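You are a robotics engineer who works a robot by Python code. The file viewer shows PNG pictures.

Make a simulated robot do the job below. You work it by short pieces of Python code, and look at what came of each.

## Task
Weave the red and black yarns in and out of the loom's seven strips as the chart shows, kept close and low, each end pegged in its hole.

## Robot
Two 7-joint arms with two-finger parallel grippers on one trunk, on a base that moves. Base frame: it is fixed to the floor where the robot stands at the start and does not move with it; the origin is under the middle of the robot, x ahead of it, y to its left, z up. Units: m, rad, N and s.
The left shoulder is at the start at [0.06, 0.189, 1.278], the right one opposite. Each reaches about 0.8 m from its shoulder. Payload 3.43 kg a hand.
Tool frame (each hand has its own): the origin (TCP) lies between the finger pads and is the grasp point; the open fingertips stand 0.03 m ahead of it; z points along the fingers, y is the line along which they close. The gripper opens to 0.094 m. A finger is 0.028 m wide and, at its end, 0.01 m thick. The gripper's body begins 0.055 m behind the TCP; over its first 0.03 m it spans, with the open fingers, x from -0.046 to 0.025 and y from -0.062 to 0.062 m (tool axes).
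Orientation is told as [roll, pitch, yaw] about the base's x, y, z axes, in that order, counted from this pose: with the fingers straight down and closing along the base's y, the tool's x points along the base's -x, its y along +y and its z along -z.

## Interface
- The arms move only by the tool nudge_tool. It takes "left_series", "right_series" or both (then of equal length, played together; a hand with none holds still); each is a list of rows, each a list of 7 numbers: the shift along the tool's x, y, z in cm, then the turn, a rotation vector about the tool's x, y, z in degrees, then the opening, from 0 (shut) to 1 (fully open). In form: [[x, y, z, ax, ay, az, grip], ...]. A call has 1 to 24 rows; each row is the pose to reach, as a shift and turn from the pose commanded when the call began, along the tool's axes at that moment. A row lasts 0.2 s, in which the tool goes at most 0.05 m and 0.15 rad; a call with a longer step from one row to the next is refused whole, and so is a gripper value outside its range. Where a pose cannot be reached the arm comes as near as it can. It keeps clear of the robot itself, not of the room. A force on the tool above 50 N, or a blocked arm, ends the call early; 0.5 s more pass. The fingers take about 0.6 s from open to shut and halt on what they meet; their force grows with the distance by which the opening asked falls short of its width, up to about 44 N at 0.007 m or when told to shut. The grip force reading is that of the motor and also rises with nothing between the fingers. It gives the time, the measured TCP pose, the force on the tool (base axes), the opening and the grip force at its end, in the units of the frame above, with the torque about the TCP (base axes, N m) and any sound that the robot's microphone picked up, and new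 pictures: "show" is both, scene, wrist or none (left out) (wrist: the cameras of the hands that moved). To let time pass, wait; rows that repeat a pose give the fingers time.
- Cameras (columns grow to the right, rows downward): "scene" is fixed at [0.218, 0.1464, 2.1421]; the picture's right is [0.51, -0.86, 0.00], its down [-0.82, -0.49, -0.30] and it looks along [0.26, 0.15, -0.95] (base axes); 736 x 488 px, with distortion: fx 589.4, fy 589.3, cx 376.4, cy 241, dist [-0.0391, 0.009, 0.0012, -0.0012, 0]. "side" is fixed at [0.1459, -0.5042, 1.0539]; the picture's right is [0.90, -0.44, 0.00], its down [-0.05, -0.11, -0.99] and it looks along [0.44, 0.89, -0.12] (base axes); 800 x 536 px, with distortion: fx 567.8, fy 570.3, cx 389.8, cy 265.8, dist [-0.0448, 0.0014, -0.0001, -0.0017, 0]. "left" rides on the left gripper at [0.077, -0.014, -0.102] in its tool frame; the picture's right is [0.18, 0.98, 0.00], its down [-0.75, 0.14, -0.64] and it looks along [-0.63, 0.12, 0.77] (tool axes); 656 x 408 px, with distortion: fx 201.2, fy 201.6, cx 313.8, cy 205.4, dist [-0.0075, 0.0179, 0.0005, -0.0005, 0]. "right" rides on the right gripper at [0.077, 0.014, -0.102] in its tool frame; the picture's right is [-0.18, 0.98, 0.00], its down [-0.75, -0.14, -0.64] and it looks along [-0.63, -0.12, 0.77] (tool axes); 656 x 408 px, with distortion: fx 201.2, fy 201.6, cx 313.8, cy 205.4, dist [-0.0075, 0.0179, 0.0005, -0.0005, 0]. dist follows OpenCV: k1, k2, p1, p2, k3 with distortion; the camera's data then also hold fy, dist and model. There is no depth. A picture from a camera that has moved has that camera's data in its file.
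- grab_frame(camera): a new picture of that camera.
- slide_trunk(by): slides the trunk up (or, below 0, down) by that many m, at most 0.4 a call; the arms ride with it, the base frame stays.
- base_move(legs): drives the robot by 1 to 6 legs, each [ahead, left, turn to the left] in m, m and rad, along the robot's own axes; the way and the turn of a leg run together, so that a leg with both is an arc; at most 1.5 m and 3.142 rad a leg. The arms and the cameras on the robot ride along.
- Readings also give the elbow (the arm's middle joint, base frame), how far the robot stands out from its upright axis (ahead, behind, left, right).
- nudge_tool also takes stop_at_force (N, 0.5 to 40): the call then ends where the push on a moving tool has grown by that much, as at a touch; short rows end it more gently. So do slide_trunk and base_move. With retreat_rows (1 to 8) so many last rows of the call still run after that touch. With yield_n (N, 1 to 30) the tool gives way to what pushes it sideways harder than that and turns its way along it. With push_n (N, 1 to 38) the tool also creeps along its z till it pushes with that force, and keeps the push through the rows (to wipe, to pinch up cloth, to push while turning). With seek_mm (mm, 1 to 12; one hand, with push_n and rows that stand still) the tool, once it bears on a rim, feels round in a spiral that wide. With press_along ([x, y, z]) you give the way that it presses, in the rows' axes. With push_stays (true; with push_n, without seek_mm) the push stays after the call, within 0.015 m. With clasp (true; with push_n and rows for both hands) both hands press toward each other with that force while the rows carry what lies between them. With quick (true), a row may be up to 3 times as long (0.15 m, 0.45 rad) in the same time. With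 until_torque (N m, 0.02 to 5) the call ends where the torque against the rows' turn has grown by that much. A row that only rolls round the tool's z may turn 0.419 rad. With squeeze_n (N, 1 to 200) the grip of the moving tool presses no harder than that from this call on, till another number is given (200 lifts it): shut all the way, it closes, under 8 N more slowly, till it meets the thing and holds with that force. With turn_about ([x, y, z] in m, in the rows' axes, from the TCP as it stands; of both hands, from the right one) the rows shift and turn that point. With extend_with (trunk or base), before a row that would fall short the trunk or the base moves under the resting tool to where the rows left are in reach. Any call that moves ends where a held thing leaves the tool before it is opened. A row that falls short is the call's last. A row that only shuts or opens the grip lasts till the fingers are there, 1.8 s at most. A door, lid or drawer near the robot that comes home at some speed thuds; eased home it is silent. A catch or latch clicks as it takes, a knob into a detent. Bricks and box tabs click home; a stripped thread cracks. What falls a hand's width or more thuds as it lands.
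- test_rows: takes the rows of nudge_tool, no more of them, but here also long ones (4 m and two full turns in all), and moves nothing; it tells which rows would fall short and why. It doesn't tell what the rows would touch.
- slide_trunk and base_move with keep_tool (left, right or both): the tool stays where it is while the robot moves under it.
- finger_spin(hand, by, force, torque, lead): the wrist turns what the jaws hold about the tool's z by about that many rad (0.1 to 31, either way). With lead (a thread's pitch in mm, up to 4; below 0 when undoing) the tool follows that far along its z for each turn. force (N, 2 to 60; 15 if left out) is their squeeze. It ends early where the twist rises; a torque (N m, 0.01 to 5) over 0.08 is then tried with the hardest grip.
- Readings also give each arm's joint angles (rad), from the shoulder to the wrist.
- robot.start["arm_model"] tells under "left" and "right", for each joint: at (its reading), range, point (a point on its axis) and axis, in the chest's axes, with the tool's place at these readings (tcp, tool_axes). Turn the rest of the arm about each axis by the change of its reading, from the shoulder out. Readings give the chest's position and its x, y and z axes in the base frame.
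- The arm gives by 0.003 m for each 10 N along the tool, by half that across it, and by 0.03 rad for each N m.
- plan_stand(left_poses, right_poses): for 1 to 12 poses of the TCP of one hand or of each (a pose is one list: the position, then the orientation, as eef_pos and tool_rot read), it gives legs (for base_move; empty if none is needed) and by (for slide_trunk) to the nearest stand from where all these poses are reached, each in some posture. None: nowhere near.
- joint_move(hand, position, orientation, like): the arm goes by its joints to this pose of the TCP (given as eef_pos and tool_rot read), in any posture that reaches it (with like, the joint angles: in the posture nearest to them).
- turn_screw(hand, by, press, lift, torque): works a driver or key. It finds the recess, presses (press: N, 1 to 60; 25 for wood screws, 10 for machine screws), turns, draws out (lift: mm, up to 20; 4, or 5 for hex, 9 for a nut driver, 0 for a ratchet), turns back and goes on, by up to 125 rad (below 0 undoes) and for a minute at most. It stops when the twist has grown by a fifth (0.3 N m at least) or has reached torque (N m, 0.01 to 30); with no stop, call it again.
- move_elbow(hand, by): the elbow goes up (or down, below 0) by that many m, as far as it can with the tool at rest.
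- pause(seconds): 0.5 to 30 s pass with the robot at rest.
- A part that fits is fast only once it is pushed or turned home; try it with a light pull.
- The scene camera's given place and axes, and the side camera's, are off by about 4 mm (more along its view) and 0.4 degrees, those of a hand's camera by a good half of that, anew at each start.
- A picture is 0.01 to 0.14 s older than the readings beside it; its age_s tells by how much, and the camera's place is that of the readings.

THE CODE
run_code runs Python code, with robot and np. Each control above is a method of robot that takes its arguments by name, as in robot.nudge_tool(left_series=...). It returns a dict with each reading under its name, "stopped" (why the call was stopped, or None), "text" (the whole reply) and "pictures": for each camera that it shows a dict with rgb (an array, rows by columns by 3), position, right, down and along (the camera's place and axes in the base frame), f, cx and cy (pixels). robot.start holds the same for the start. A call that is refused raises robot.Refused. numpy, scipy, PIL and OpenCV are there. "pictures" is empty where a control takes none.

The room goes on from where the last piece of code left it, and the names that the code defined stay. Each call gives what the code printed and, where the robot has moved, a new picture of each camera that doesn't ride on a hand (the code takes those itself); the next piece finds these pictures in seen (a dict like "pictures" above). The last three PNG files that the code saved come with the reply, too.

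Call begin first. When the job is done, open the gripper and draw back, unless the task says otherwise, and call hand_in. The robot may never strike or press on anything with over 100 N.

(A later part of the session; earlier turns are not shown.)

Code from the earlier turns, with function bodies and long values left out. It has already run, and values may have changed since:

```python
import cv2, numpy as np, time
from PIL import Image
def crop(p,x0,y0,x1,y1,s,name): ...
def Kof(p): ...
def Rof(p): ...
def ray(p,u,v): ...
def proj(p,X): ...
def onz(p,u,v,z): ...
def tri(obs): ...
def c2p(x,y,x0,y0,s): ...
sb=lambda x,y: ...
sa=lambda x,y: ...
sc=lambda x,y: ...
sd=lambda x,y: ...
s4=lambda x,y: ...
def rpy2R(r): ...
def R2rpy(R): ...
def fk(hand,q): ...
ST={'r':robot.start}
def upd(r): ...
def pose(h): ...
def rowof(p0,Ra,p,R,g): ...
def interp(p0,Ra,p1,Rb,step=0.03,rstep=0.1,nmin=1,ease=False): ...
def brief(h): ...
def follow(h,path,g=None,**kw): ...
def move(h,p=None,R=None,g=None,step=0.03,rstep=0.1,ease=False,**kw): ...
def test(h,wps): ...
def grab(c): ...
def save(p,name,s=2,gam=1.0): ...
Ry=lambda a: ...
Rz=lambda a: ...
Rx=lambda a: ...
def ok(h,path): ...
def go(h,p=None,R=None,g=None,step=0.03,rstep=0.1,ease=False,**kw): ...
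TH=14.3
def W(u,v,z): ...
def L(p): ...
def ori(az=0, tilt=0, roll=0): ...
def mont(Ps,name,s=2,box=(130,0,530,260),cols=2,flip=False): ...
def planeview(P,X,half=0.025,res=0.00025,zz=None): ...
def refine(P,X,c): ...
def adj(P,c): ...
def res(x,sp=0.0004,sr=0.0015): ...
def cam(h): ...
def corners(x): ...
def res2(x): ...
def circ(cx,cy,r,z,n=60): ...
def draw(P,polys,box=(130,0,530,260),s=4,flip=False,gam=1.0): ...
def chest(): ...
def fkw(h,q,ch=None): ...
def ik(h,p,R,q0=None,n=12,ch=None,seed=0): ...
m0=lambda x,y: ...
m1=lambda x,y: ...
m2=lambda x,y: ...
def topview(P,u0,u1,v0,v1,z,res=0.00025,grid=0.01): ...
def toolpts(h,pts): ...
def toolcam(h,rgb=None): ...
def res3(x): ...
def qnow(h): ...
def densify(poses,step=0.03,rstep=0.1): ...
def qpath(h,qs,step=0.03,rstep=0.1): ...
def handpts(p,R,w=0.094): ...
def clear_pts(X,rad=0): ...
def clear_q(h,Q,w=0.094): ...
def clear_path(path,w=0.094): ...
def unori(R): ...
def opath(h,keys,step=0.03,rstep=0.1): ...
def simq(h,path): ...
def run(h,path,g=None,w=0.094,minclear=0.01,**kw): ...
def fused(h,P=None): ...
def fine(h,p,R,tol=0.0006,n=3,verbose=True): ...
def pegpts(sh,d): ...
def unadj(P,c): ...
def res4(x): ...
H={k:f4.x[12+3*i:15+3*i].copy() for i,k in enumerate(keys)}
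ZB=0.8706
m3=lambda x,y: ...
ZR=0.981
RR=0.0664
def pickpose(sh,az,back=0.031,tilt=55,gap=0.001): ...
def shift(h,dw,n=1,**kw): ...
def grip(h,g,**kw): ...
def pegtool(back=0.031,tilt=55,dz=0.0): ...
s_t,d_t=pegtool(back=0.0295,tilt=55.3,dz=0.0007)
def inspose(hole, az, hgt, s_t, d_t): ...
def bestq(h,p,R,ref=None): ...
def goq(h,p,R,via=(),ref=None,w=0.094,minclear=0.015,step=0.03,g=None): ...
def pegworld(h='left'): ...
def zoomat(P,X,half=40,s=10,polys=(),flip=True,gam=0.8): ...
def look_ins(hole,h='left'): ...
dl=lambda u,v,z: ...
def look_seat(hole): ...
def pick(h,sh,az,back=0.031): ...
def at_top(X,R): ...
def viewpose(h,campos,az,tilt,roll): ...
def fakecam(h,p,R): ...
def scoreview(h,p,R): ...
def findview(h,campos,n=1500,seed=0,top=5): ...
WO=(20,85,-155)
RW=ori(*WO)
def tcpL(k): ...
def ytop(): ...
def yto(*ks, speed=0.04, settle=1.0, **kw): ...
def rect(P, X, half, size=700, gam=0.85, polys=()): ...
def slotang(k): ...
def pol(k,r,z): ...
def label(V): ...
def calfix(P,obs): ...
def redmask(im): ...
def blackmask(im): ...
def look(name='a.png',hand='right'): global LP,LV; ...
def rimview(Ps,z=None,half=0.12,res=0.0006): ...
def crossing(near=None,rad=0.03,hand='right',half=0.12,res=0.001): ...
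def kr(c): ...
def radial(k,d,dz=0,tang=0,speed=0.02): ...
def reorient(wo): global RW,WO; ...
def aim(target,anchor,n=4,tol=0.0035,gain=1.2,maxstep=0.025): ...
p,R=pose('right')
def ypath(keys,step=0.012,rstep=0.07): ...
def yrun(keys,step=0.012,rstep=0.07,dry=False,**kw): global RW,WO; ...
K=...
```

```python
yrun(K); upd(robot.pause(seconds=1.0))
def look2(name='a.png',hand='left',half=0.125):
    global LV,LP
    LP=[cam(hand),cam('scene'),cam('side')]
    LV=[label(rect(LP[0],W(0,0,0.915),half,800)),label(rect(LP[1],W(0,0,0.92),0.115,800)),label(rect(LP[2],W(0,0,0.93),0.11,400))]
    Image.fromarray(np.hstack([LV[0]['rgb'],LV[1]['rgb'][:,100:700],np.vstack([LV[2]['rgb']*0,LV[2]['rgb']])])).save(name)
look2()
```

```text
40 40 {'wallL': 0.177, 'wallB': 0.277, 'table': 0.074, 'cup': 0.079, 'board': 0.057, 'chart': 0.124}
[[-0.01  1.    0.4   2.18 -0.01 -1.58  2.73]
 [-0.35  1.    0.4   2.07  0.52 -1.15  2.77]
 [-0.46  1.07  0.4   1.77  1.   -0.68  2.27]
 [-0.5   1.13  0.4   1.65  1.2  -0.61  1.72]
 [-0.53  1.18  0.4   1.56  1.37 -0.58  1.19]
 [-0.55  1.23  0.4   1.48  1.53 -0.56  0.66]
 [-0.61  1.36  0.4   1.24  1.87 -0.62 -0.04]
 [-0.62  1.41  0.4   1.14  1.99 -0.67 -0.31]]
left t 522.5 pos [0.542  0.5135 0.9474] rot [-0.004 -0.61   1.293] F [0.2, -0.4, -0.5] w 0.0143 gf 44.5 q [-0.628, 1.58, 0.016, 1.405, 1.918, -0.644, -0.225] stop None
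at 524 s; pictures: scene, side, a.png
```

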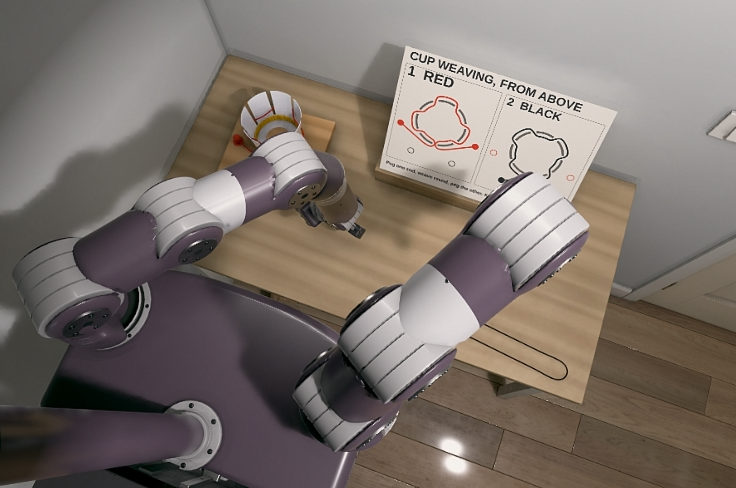

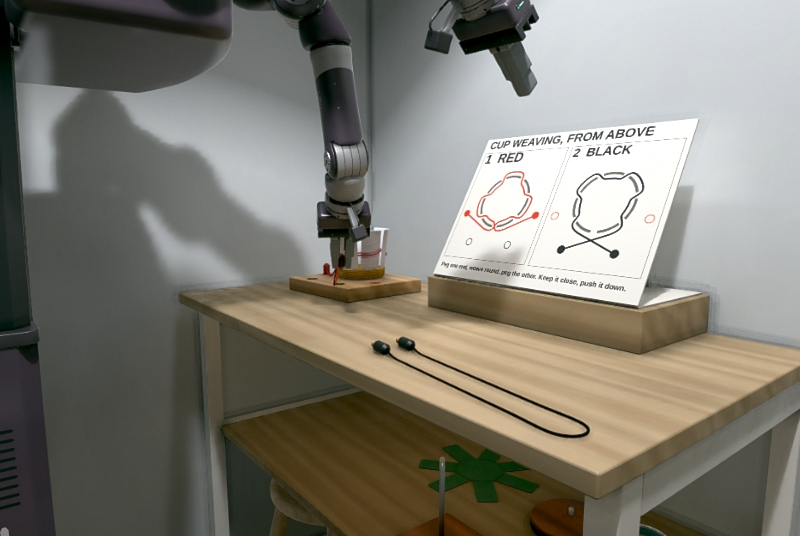

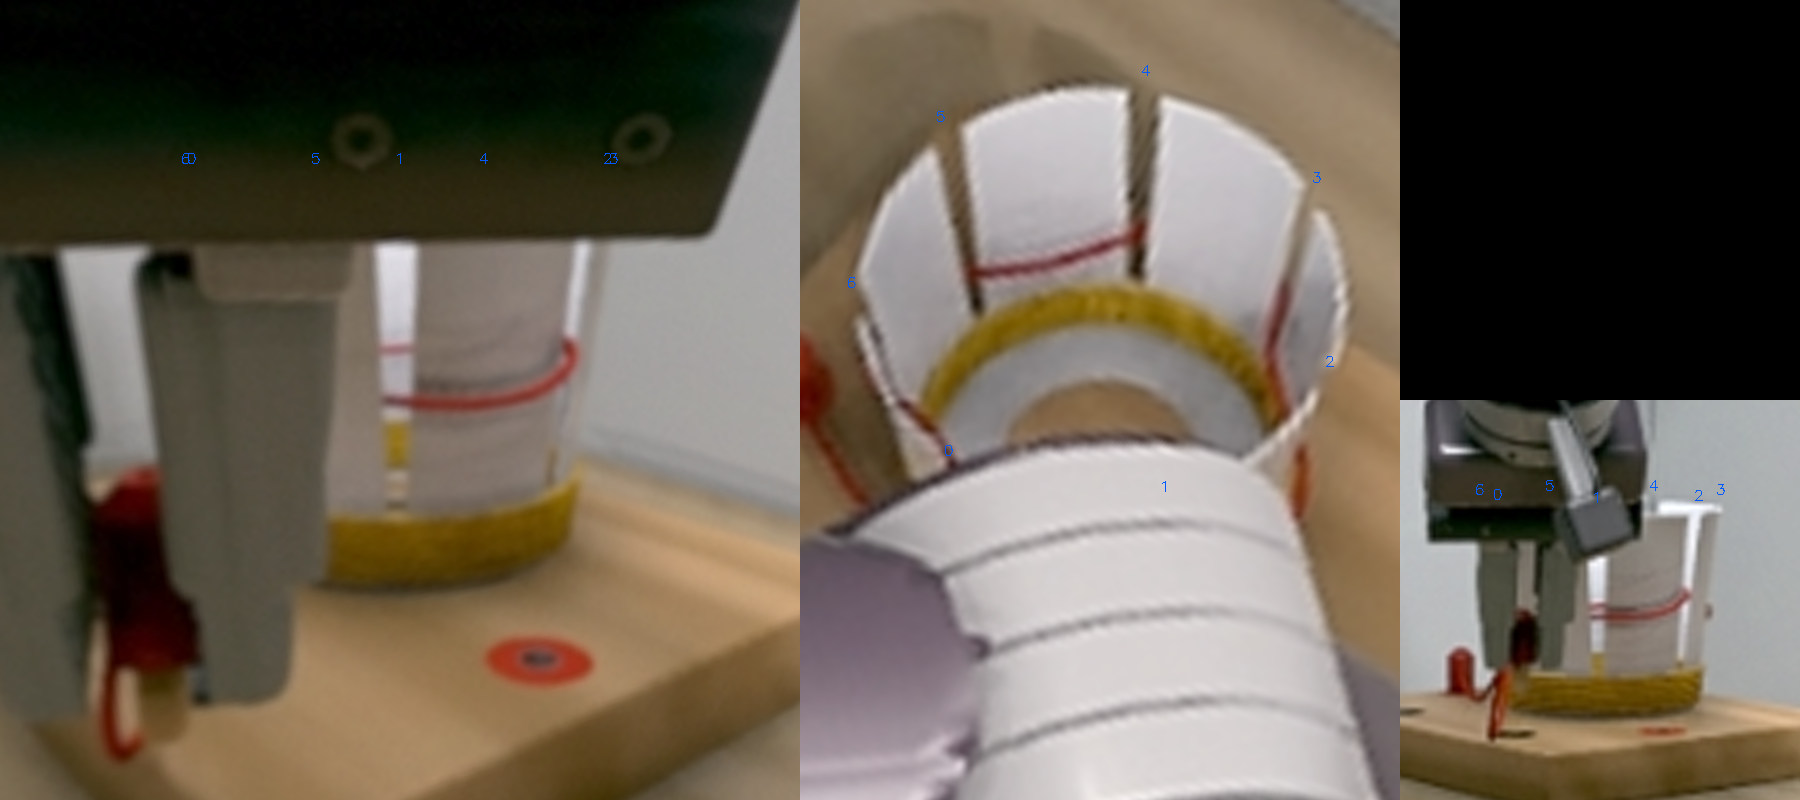

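```python
def pullpt(d,z=0.898): return (-0.056-0.5*d,-0.866*d,z)
yto(pullpt(0.175,0.93),pullpt(0.175),speed=0.03,settle=0.5)
def meanF(t=1.5): return np.array(upd(robot.pause(seconds=t))['left_force'])
F0=meanF(3); print('F0',F0); dv=dl(-0.5,-0.866,0); shots=[]
d=0.175
for i in range(16):
    r=shift('left',dv*0.008,n=4,stop_at_force=1.5); F=meanF(1.5)-F0; t=ytop(); d=np.hypot(t[0]+0.056,t[1])
    print(round(d,3),'T',round(-F@dv,2),np.round(F,1),bool(r['stopped']))
    shots.append((d,cam('left'),cam('scene')))
    if -F@dv>0.9: break
sel=[shots[i] for i in np.unique(np.linspace(0,len(shots)-1,4).round().astype(int))]
Image.fromarray(np.vstack([np.hstack([rect(s[1],W(0,0,0.915),0.10,450)['rgb'] for s in sel]),np.hstack([rect(s[2],W(0,0,0.92),0.10,450)['rgb'] for s in sel])])).save('a.png')
```

```text
top [-0.145 -0.152  0.897] F [0.8, -0.5, -0.2] q [-0.7   1.81 -0.06  1.13  2.13 -0.72 -0.4 ]
F0 [-0.4 -0.4 -0.4]
0.183 T 0.22 [0.8 0.  0.7] False
0.192 T 0.82 [0.2 0.8 0.4] False
0.2 T 0.72 [0.9 0.5 1. ] False
0.207 T -0.06 [ 0.5 -0.2  0.5] False
0.216 T -0.17 [ 0.8 -0.4  0.7] False
0.224 T -0.19 [ 0.  -0.2 -0.1] False
0.23 T 1.29 [ 0.5  1.2 -0.4] False
at 549 s; pictures: scene, side, a.png
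```

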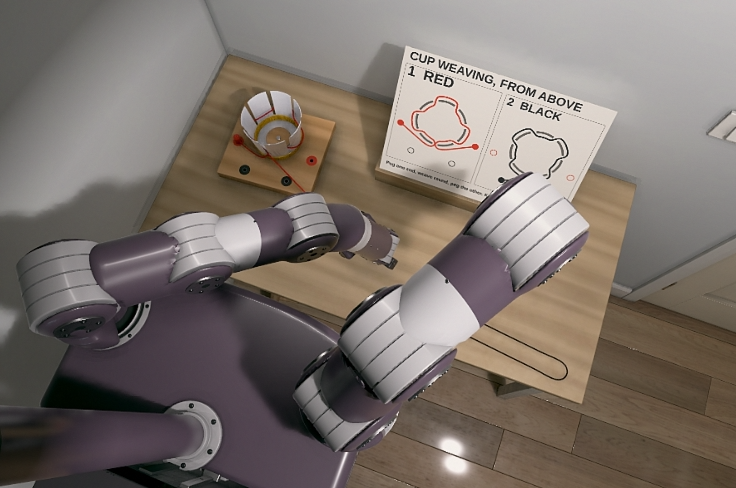

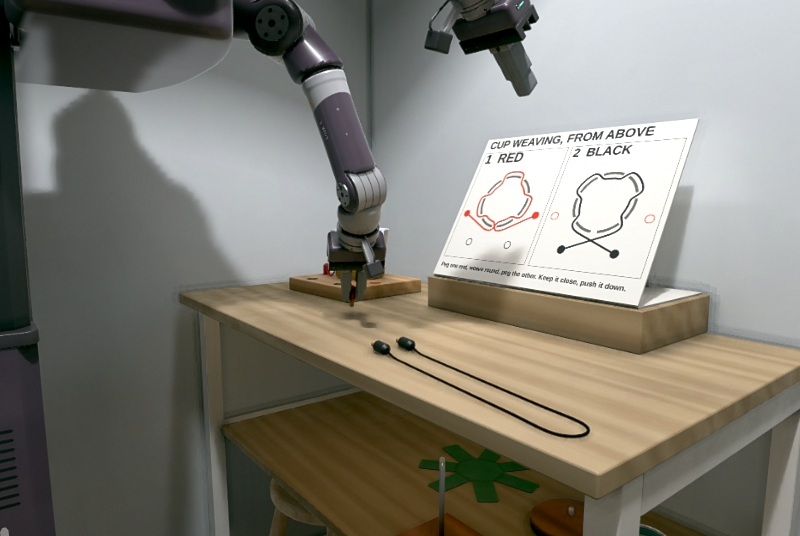

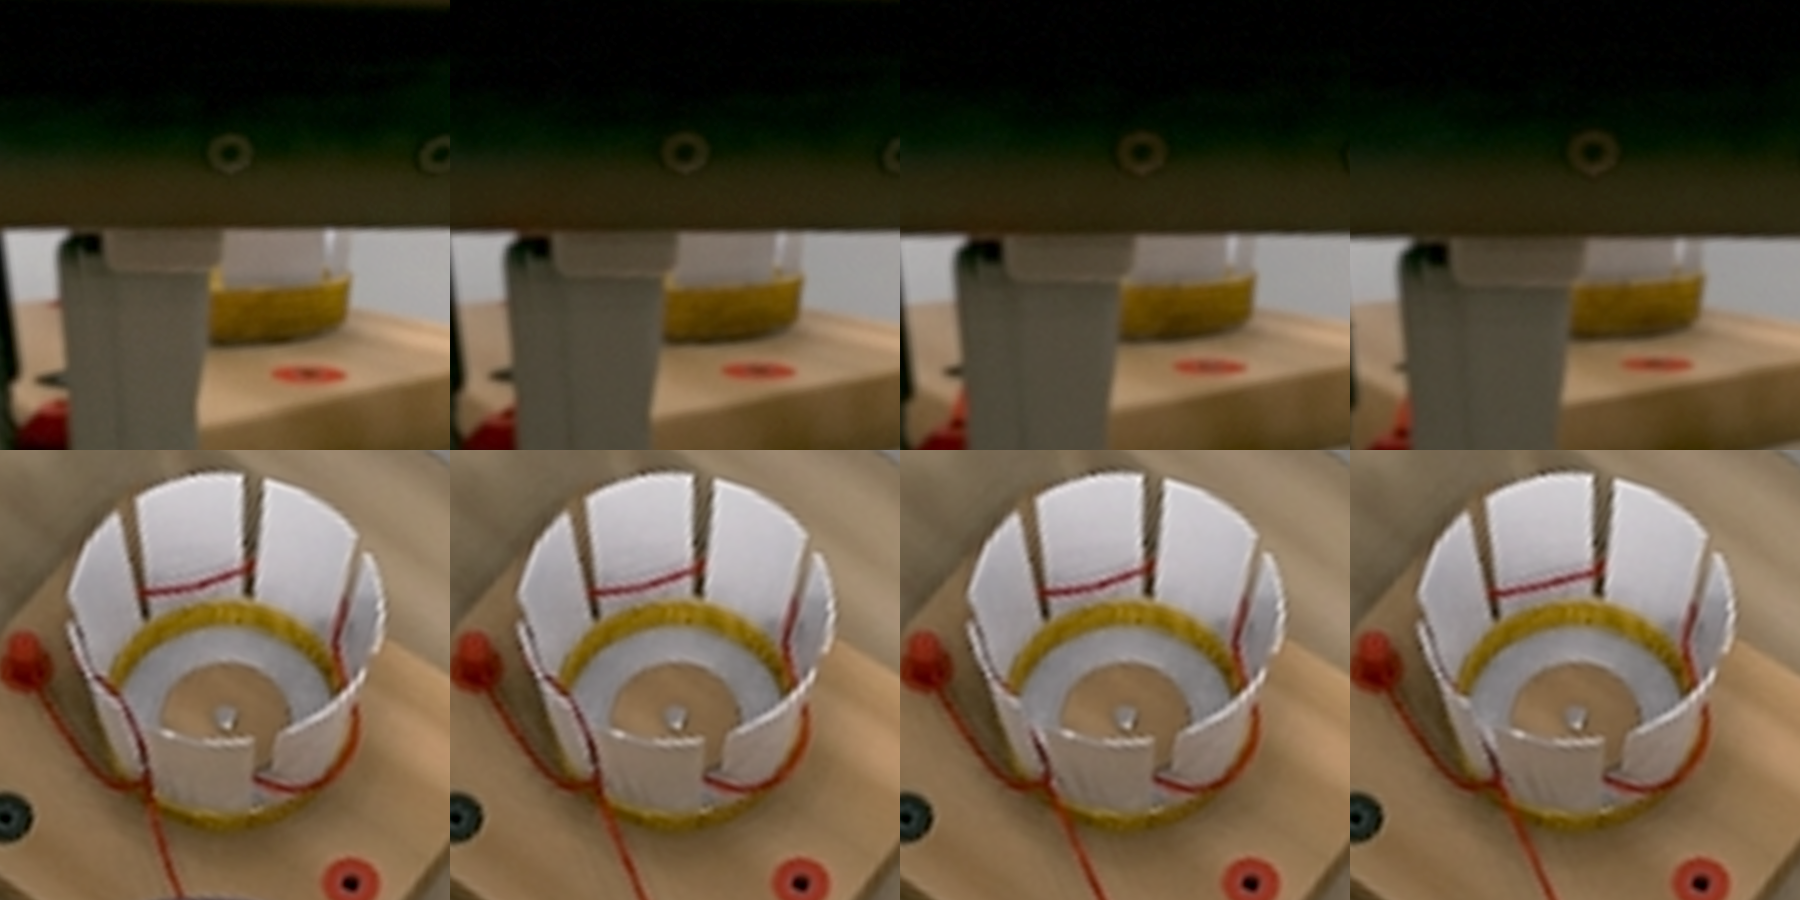

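```python
def avgF(n=4,h='left'): return np.mean([upd(robot.pause(seconds=0.5))[h+'_force'] for i in range(n)],0)
shots=[]
for i in range(12):
    r=shift('left',dv*0.006,n=4,stop_at_force=1.5); st=r['stopped']; F=avgF(3); t=ytop(); d=np.hypot(t[0]+0.056,t[1])
    print(round(d,3),'T',round(-F@dv,2),np.round(F,1),bool(st))
    shots.append((d,None,cam('scene')))
    if -F@dv>1.6 or st: break
sel=[shots[i] for i in np.unique(np.linspace(0,len(shots)-1,3).round().astype(int))]
Image.fromarray(np.hstack([rect(s[2],W(0,0,0.92),0.10,600)['rgb'] for s in sel])).save('a.png')
```

```text
0.236 T 2.25 [ 1.4  1.9 -0.1] True
at 553 s; pictures: scene, side, a.png
```

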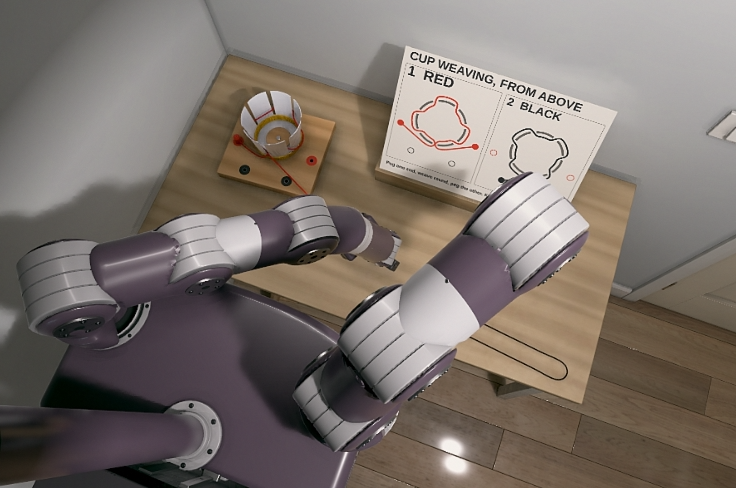

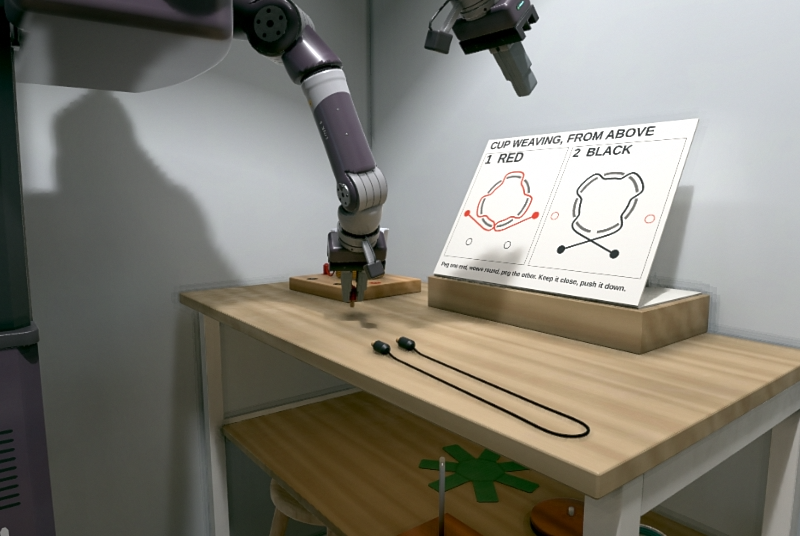

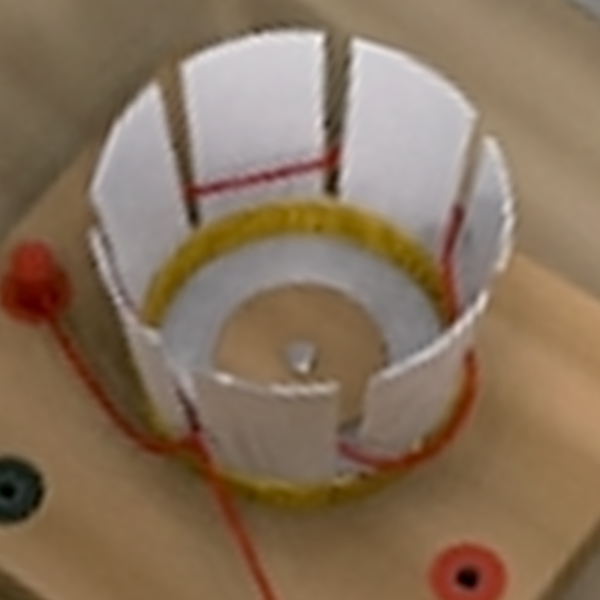

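```python
Pa=cam('scene'); shift('left',-dv*0.03,n=6); upd(robot.pause(seconds=1.0)); Pb=cam('scene')
rimpts=np.array([W(*pol(k+t,RR,ZR)) for k in range(7) for t in np.linspace(0.086,0.914,8)])
Image.fromarray(np.hstack([rect(P,W(0,0,0.93),0.10,800,polys=[(rimpts,(0,0,255))])['rgb'] for P in (Pa,Pb)])).save('a.png')
```

```text
at 559 s; pictures: scene, side, a.png
```

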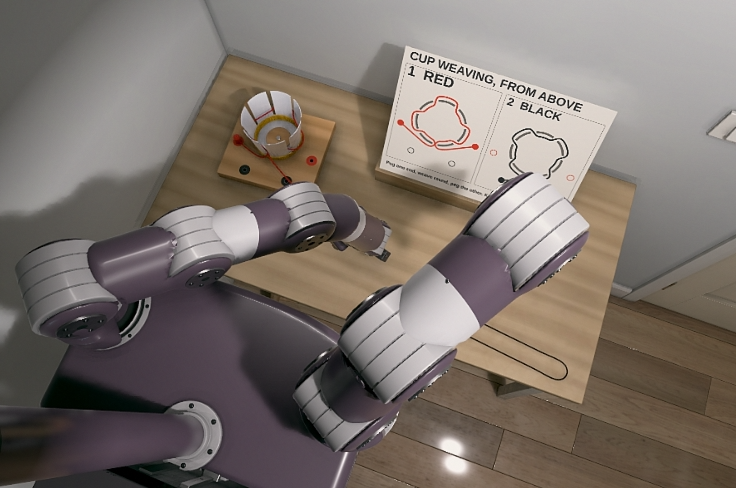

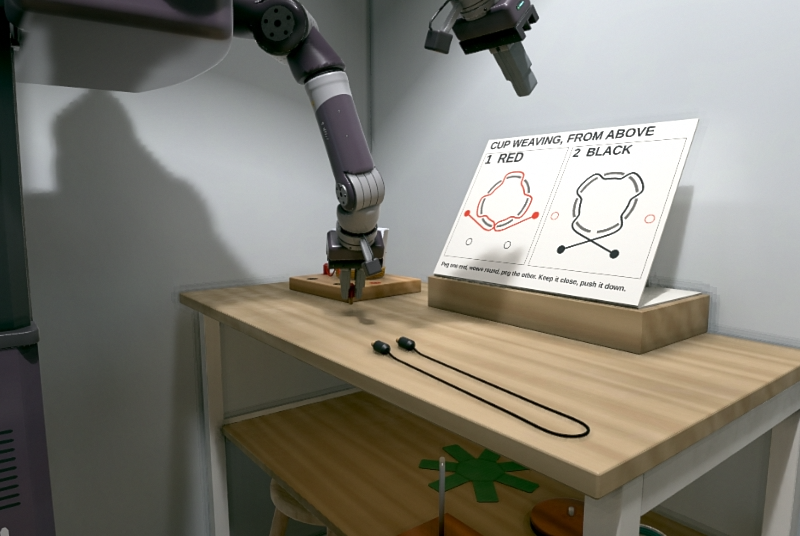

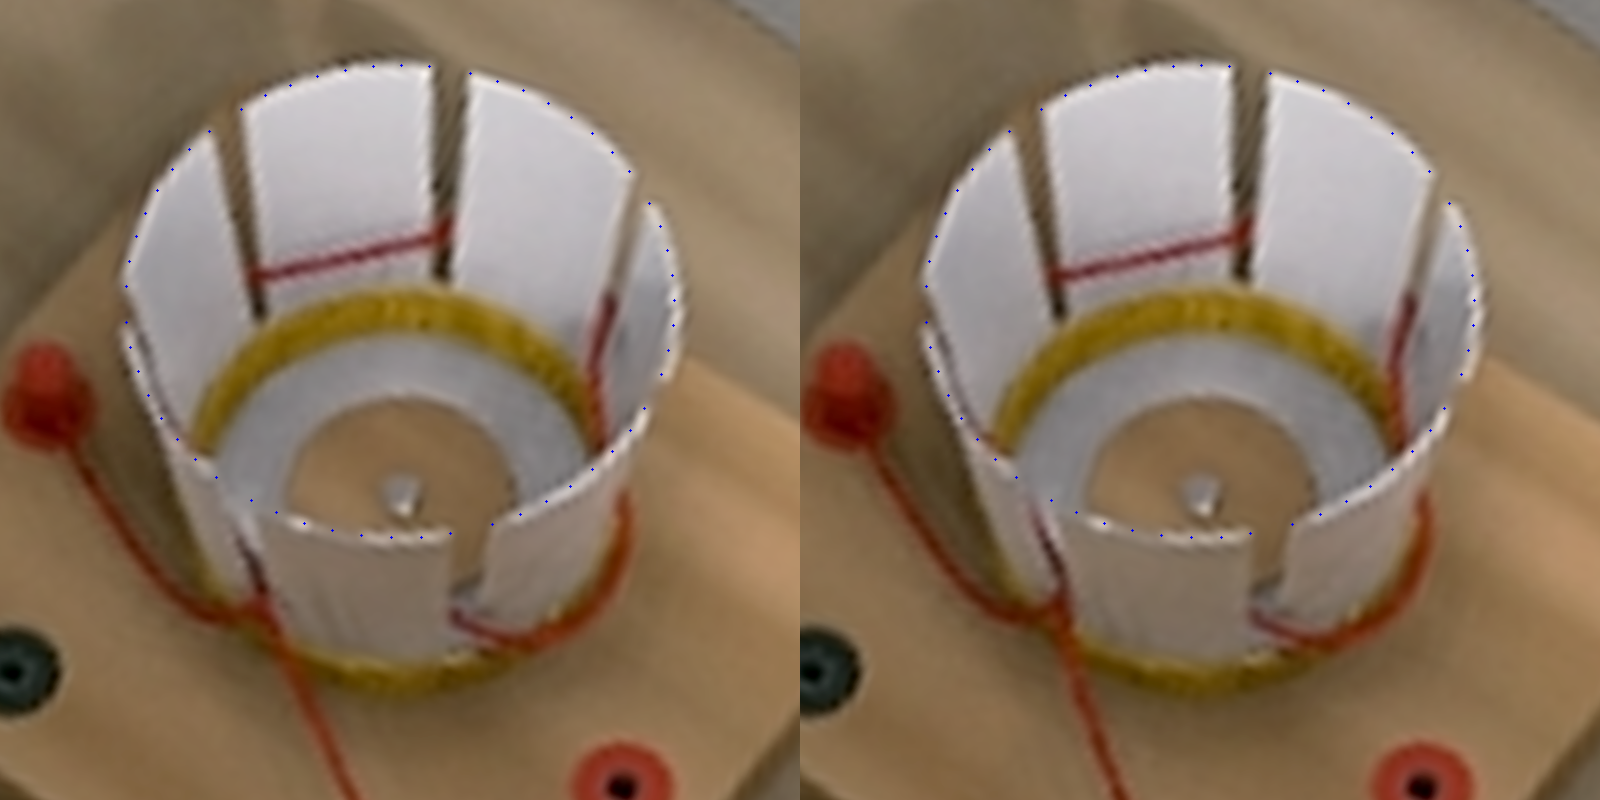

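```python
s_t=np.array([0.0006,-0.0006,0.0353]); top_t=s_t-d_t*0.028
AZ=45
pi,Ri,tl=inspose(H['rR'],AZ,0.02,s_t,d_t); print(clear_path([inspose(H['rR'],AZ,-0.013,s_t,d_t)[:2]],0.035))
hl=L(H['rR'])
yrun([(-0.13,-0.17,0.95,55,35,0),(-0.04,-0.165,0.99,AZ,tl,0),(hl[0]+0.005,hl[1]-0.005,0.99,AZ,tl,0),(hl[0],hl[1],ZB+0.041+0.012,AZ,tl,0)])
pi,Ri,tl=inspose(H['rR'],AZ,0.005,s_t,d_t); fine('left',pi,Ri,tol=0.001)
def look_ins1(hole,name='a.png'):
    PL=cam('left'); sh,d=pegworld('left')
    pol_=[(pegpts(sh,d),(0,255,0)),(circ(hole[0],hole[1],0.013,hole[2],30),(0,255,255))]
    a,ba=zoomat(PL,hole+[0,0,0.015],40,10,pol_,gam=0.6)
    Image.fromarray(np.hstack([a,rect(PL,hole+[0,0,0.01],0.13,800)['rgb']])).save(name); print('tip-hole',Rz(-TH)@(sh+d*0.013-hole)*1000,'hole px',proj(PL,hole)[0],ba); return PL
PL=look_ins1(H['rR'])
```

```text
{'wallL': 0.287, 'wallB': 0.187, 'table': 0.028, 'cup': 0.029, 'board': 0.001, 'chart': 0.066}
25 25 {'wallL': 0.18, 'wallB': 0.182, 'table': 0.035, 'cup': 0.022, 'board': 0.026, 'chart': 0.068}
[[-0.76  1.6   0.4   0.79  2.24 -0.77 -0.49]
 [-0.67  1.42  0.4   0.98  2.09 -0.71 -0.53]
 [-0.57  1.38  0.4   0.9   2.06 -0.69 -0.76]
 [-0.42  1.33  0.4   1.04  1.84 -0.6  -0.67]
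 [-0.41  1.56  0.4   0.78  1.86 -0.6  -0.71]
 [-0.41  1.56  0.4   0.78  1.86 -0.6  -0.71]]
left t 565.0 pos [0.6352 0.5709 0.9237] rot [-0.001 -0.602  1.034] F [-0.4, 0.1, 0.8] w 0.0143 gf 44.2 q [-0.414, 1.716, -0.007, 1.108, 1.751, -0.583, -0.581] stop None
  err mm [ 0.7 -1.2 -5.5] deg [-0.03 -0.15 -0.07]
  err mm [ 0.8 -1.  -2.3] deg [-0.05 -0.2  -0.08]
  err mm [-0.4 -0.2  0.1] deg [-0.02 -0.13 -0.06]
tip-hole [0.338  0.1389 4.8106] hole px [315.7336 148.9067] (274, 126)
at 568 s; pictures: scene, side, a.png
```

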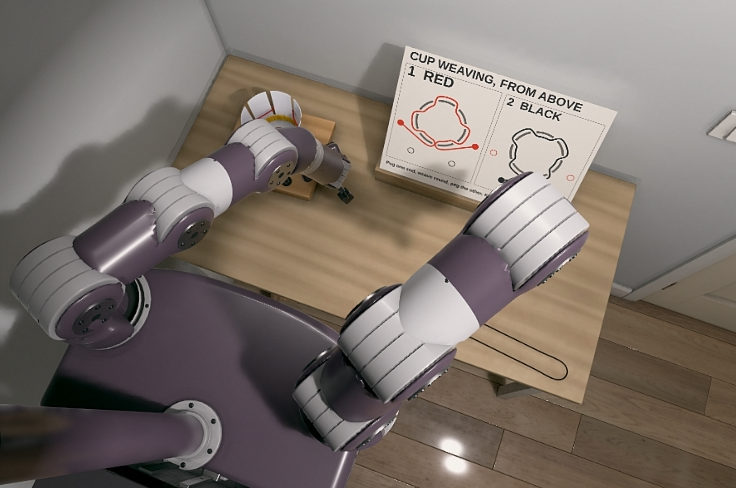

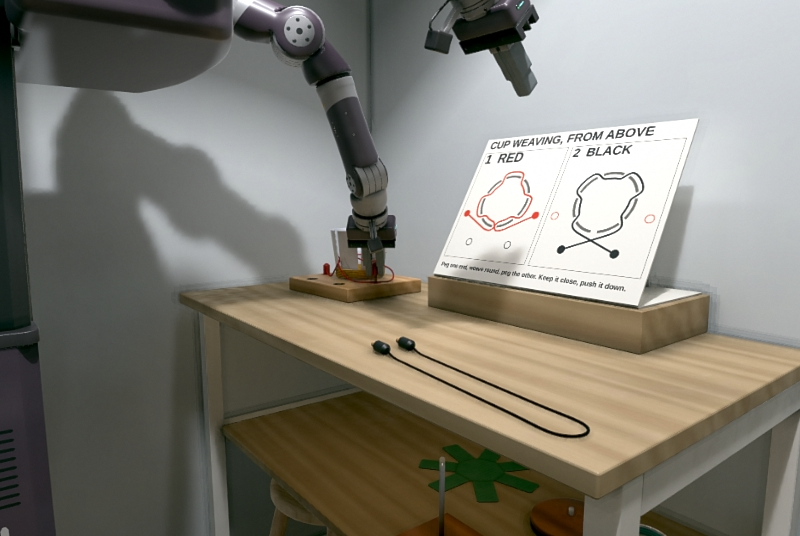

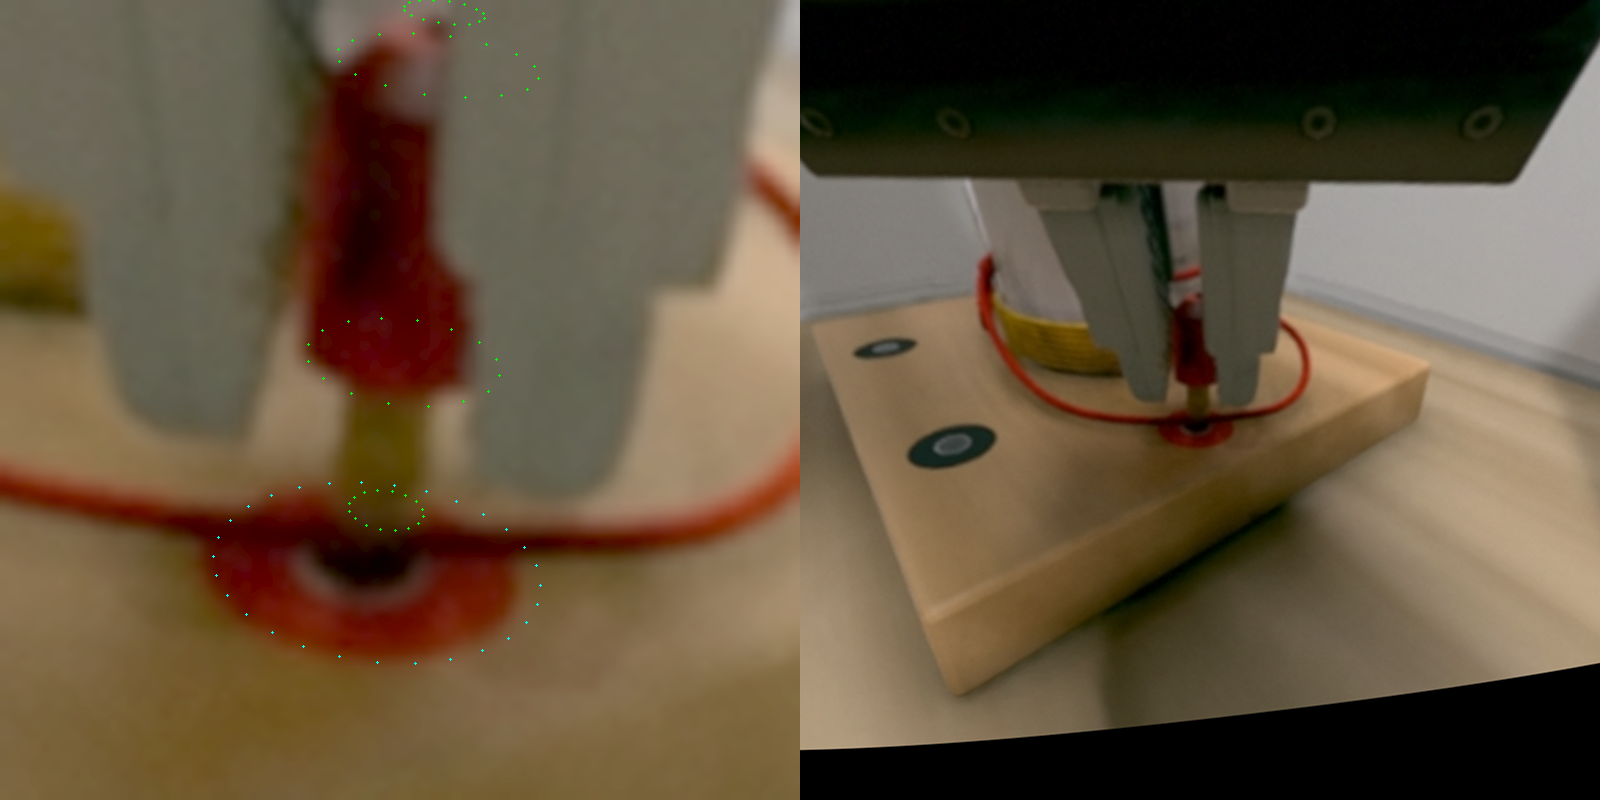

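```python
rin=-hl[:2]/np.linalg.norm(hl[:2]); dr=dl(rin[0],rin[1],0)
shift('left',-dr*0.006,n=2)
r=shift('left',[0,0,-0.008],n=10,stop_at_force=1.5); print(r['stopped']); sh,d=pegworld(); print('tip-hole',Rz(-TH)@(sh+d*0.013-H['rR'])*1000)
shift('left',[0,0,0.0012]); r=shift('left',dr*0.016,n=10,stop_at_force=3); print(r['stopped'])
shift('left',[0,0,0.005],n=2); go('left',pi,Ri,step=0.004); fine('left',pi,Ri,tol=0.001)
PL=look_ins1(H['rR'])
```

```text
stopped in row 7 (left hand): the force on the tool changed by as much as was asked; the commanded pose now lies on the row's line, as far along as the tool got
tip-hole [ 0.3932 -5.1039  1.62  ]
None
  err mm [-1.3 -0.   0.1] deg [-0.04  0.38  0.01]
  err mm [ 1.6 -1.  -0.9] deg [ 0.09 -0.07 -0.19]
  err mm [-0.8  0.6  1.1] deg [ 0.19 -0.11 -0.13]
  err mm [ 0.7  0.6 -1.8] deg [0.   0.1  0.72]
tip-hole [-0.6044 -0.5664  6.7927] hole px [316.3476 147.0246] (274, 124)
at 579 s; pictures: scene, side, a.png
```

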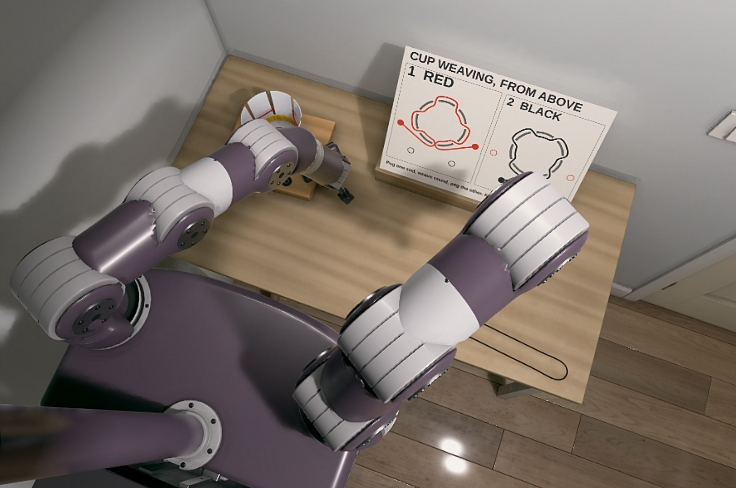

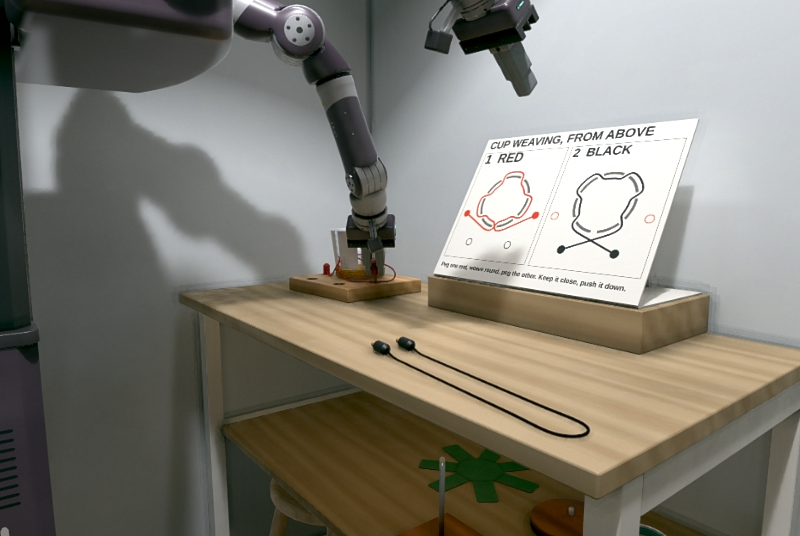

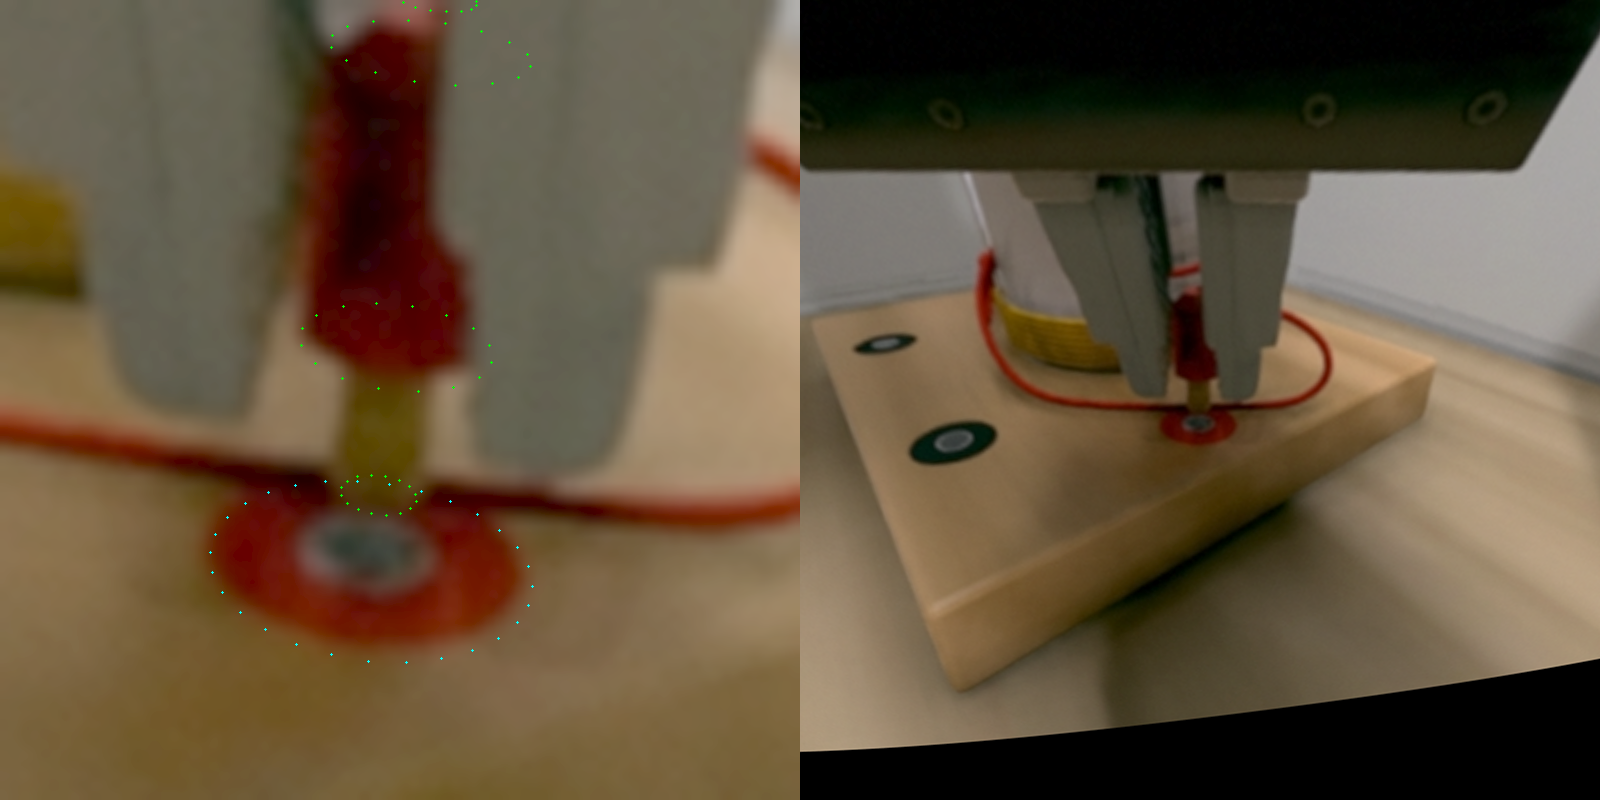

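```python
p,R=pose('left'); shift('left',R[:,1]*0.0007)
def press_in(hole,fmax=11,n=10):
    r=shift('left',[0,0,-0.011],n=14,stop_at_force=5.0); F=avgF(2); sh,d=pegworld(); print('tip',np.round(Rz(-TH)@(sh+d*0.013-hole)*1000,1),np.round(F,1),bool(r['stopped']))
    if (sh+d*0.013-hole)[2]>-0.0005: print('not in'); return False
    for i in range(n):
        lat=np.array([F[0],F[1],0])*0.0001
        r=shift('left',np.array([0,0,-0.002])+lat,n=3,stop_at_force=8.0); F=avgF(2); sh,d=pegworld(); print('tip',np.round(Rz(-TH)@(sh+d*0.013-hole)*1000,1),np.round(F,1),ST['r']['left_ft_torque'])
        if F[2]>fmax: break
    return True
okk=press_in(H['rR']); PL=look_ins1(H['rR'])
```

```text
tip [-0.4 -1.5 -3.7] [-1.  -3.6  1.6] False
tip [-1.4 -0.7 -5.8] [-3.  -1.8  2.8] [-0.02, 0.11, -0.01]
tip [-0.7 -1.5 -6.6] [-1.9 -0.4  5. ] [0.04, 0.04, 0.04]
tip [-0.5 -0.5 -8.3] [-2.2 -1.3  6.2] [0.06, 0.02, 0.01]
tip [-1.8 -0.8 -9.9] [-0.6 -0.7  4.9] [0.08, -0.02, -0.01]
tip [-1.2 -0.7 -9.9] [-0.6 -2.6  0.1] [-0.1, 0.04, 0.03]
tip [-0.9 -0.3 -9.4] [-0.9 -1.   5. ] [0.03, -0.03, 0.02]
tip [-1.3 -0.4 -9.6] [ 0.  -0.9 -1. ] [-0.05, 0.0, 0.04]
tip [-1.2 -0.4 -9.6] [-0.6 -2.8  3.1] [-0.04, 0.01, -0.02]
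tip [ -1.8  -0.7 -10. ] [-0.6 -1.8  6.1] [-0.01, 0.01, -0.02]
tip [-1.3 -0.6 -9.9] [-0.1  1.4 -0.6] [0.05, 0.04, 0.02]
tip-hole [-1.3268 -0.6058 -9.8654] hole px [313.8734 166.6068] (272, 144)
at 605 s; pictures: scene, side, a.png
```

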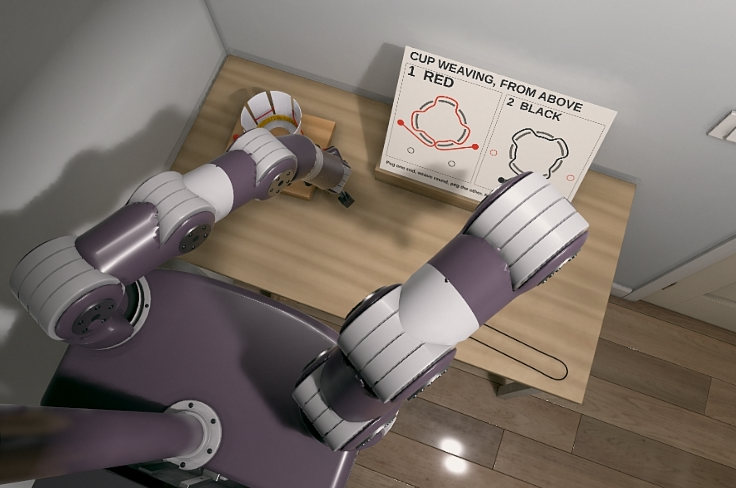

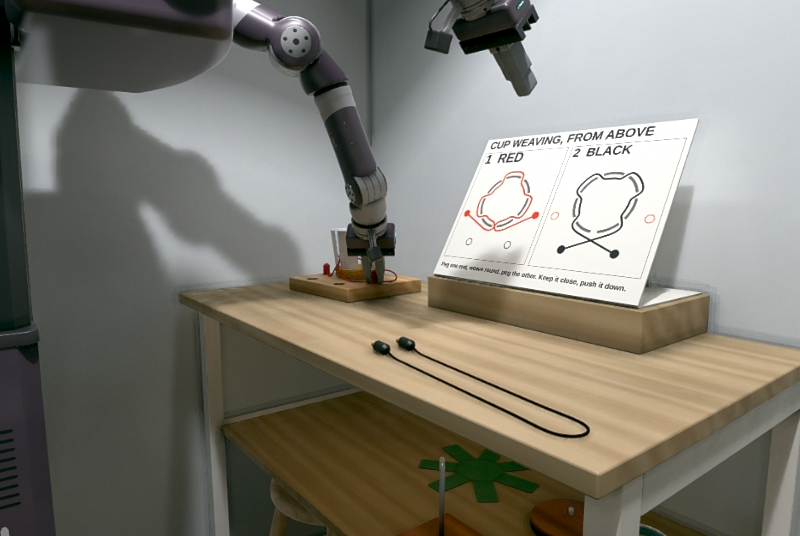

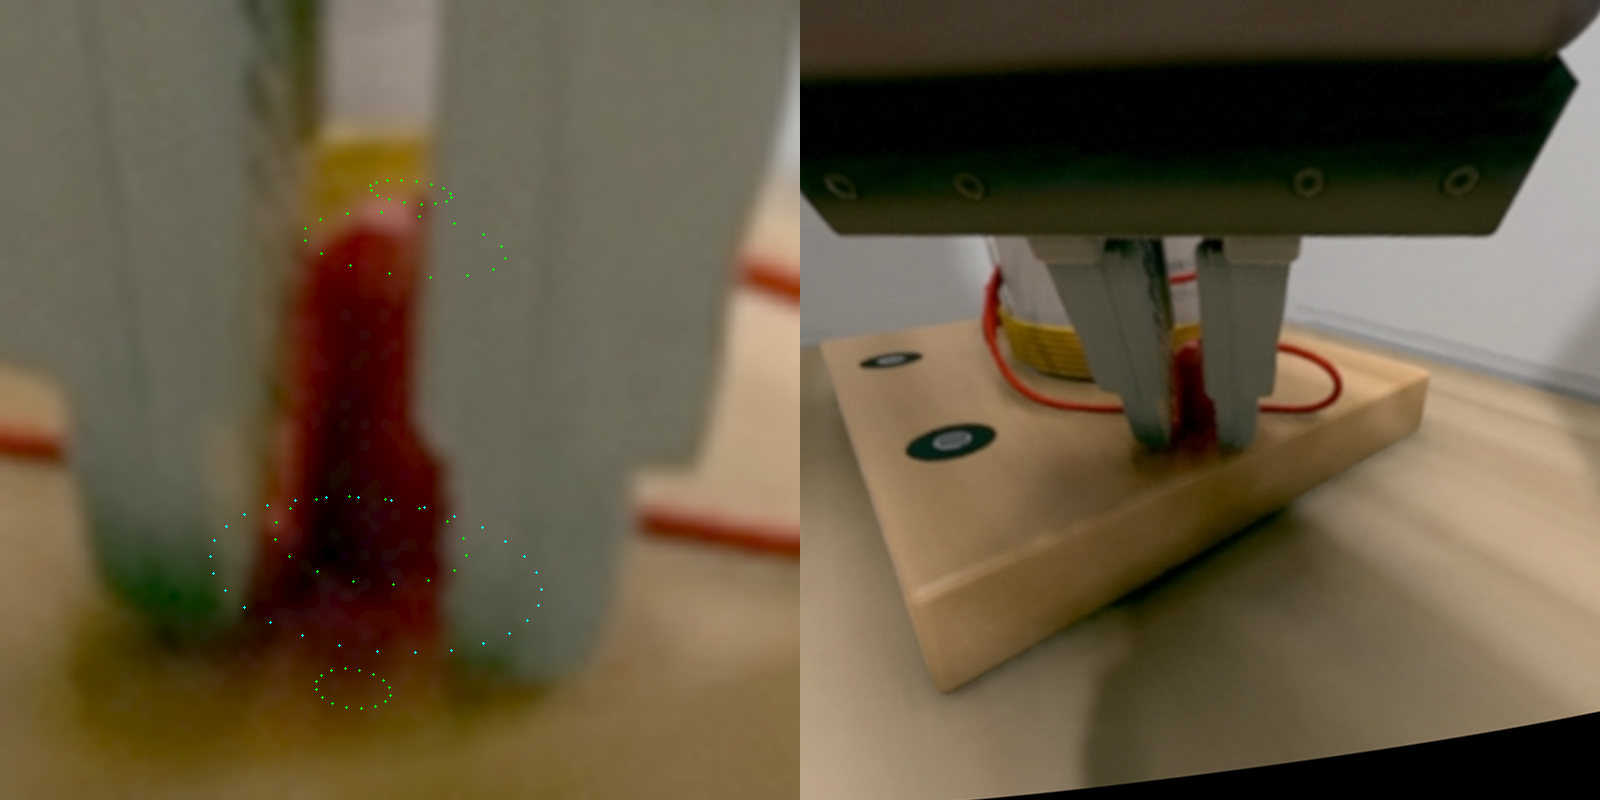

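```python
PARK={'rR':fused('left')}
grip('left',0.34); p,R=pose('left'); shift('left',-R[:,2]*0.04+np.array([0,0,0.005]),n=8); grip('left',1.0)
path=opath('left',[(-0.09,-0.13,1.03,45,33,0),(-0.05,-0.04,1.07,20,20,0)]); run('left',path)
goq('left',W(0.0,0.0,1.075),ori(0,0,0)); upd(robot.pause(seconds=0.5)); brief('left')
def toplook(name='a.png',z=0.915,P=None):
    P=P or cam('left'); im=topview(P,-0.125,0.10,-0.125,0.125,z,0.00025,grid=0)
    Image.fromarray(im).save(name); return P
P=toplook(); save(P['rgb'][::-1,::-1][140:].copy(),'b.png',2.5)
```

```text
q [0.05 1.13 0.4  0.88 0.   0.73 0.02] {'wallL': 0.156, 'wallB': 0.15, 'table': 0.186, 'cup': 0.048, 'board': 0.159, 'chart': 0.127}
left t 614.8 pos [0.6541 0.6843 1.0741] rot [0.004 0.002 0.245] F [-0.4, 0.2, 0.8] w 0.0938 gf 0.1 q [0.044, 1.386, -0.201, 1.306, -0.005, 0.648, 0.024] stop None
at 615 s; pictures: scene, side, a.png, b.png
```

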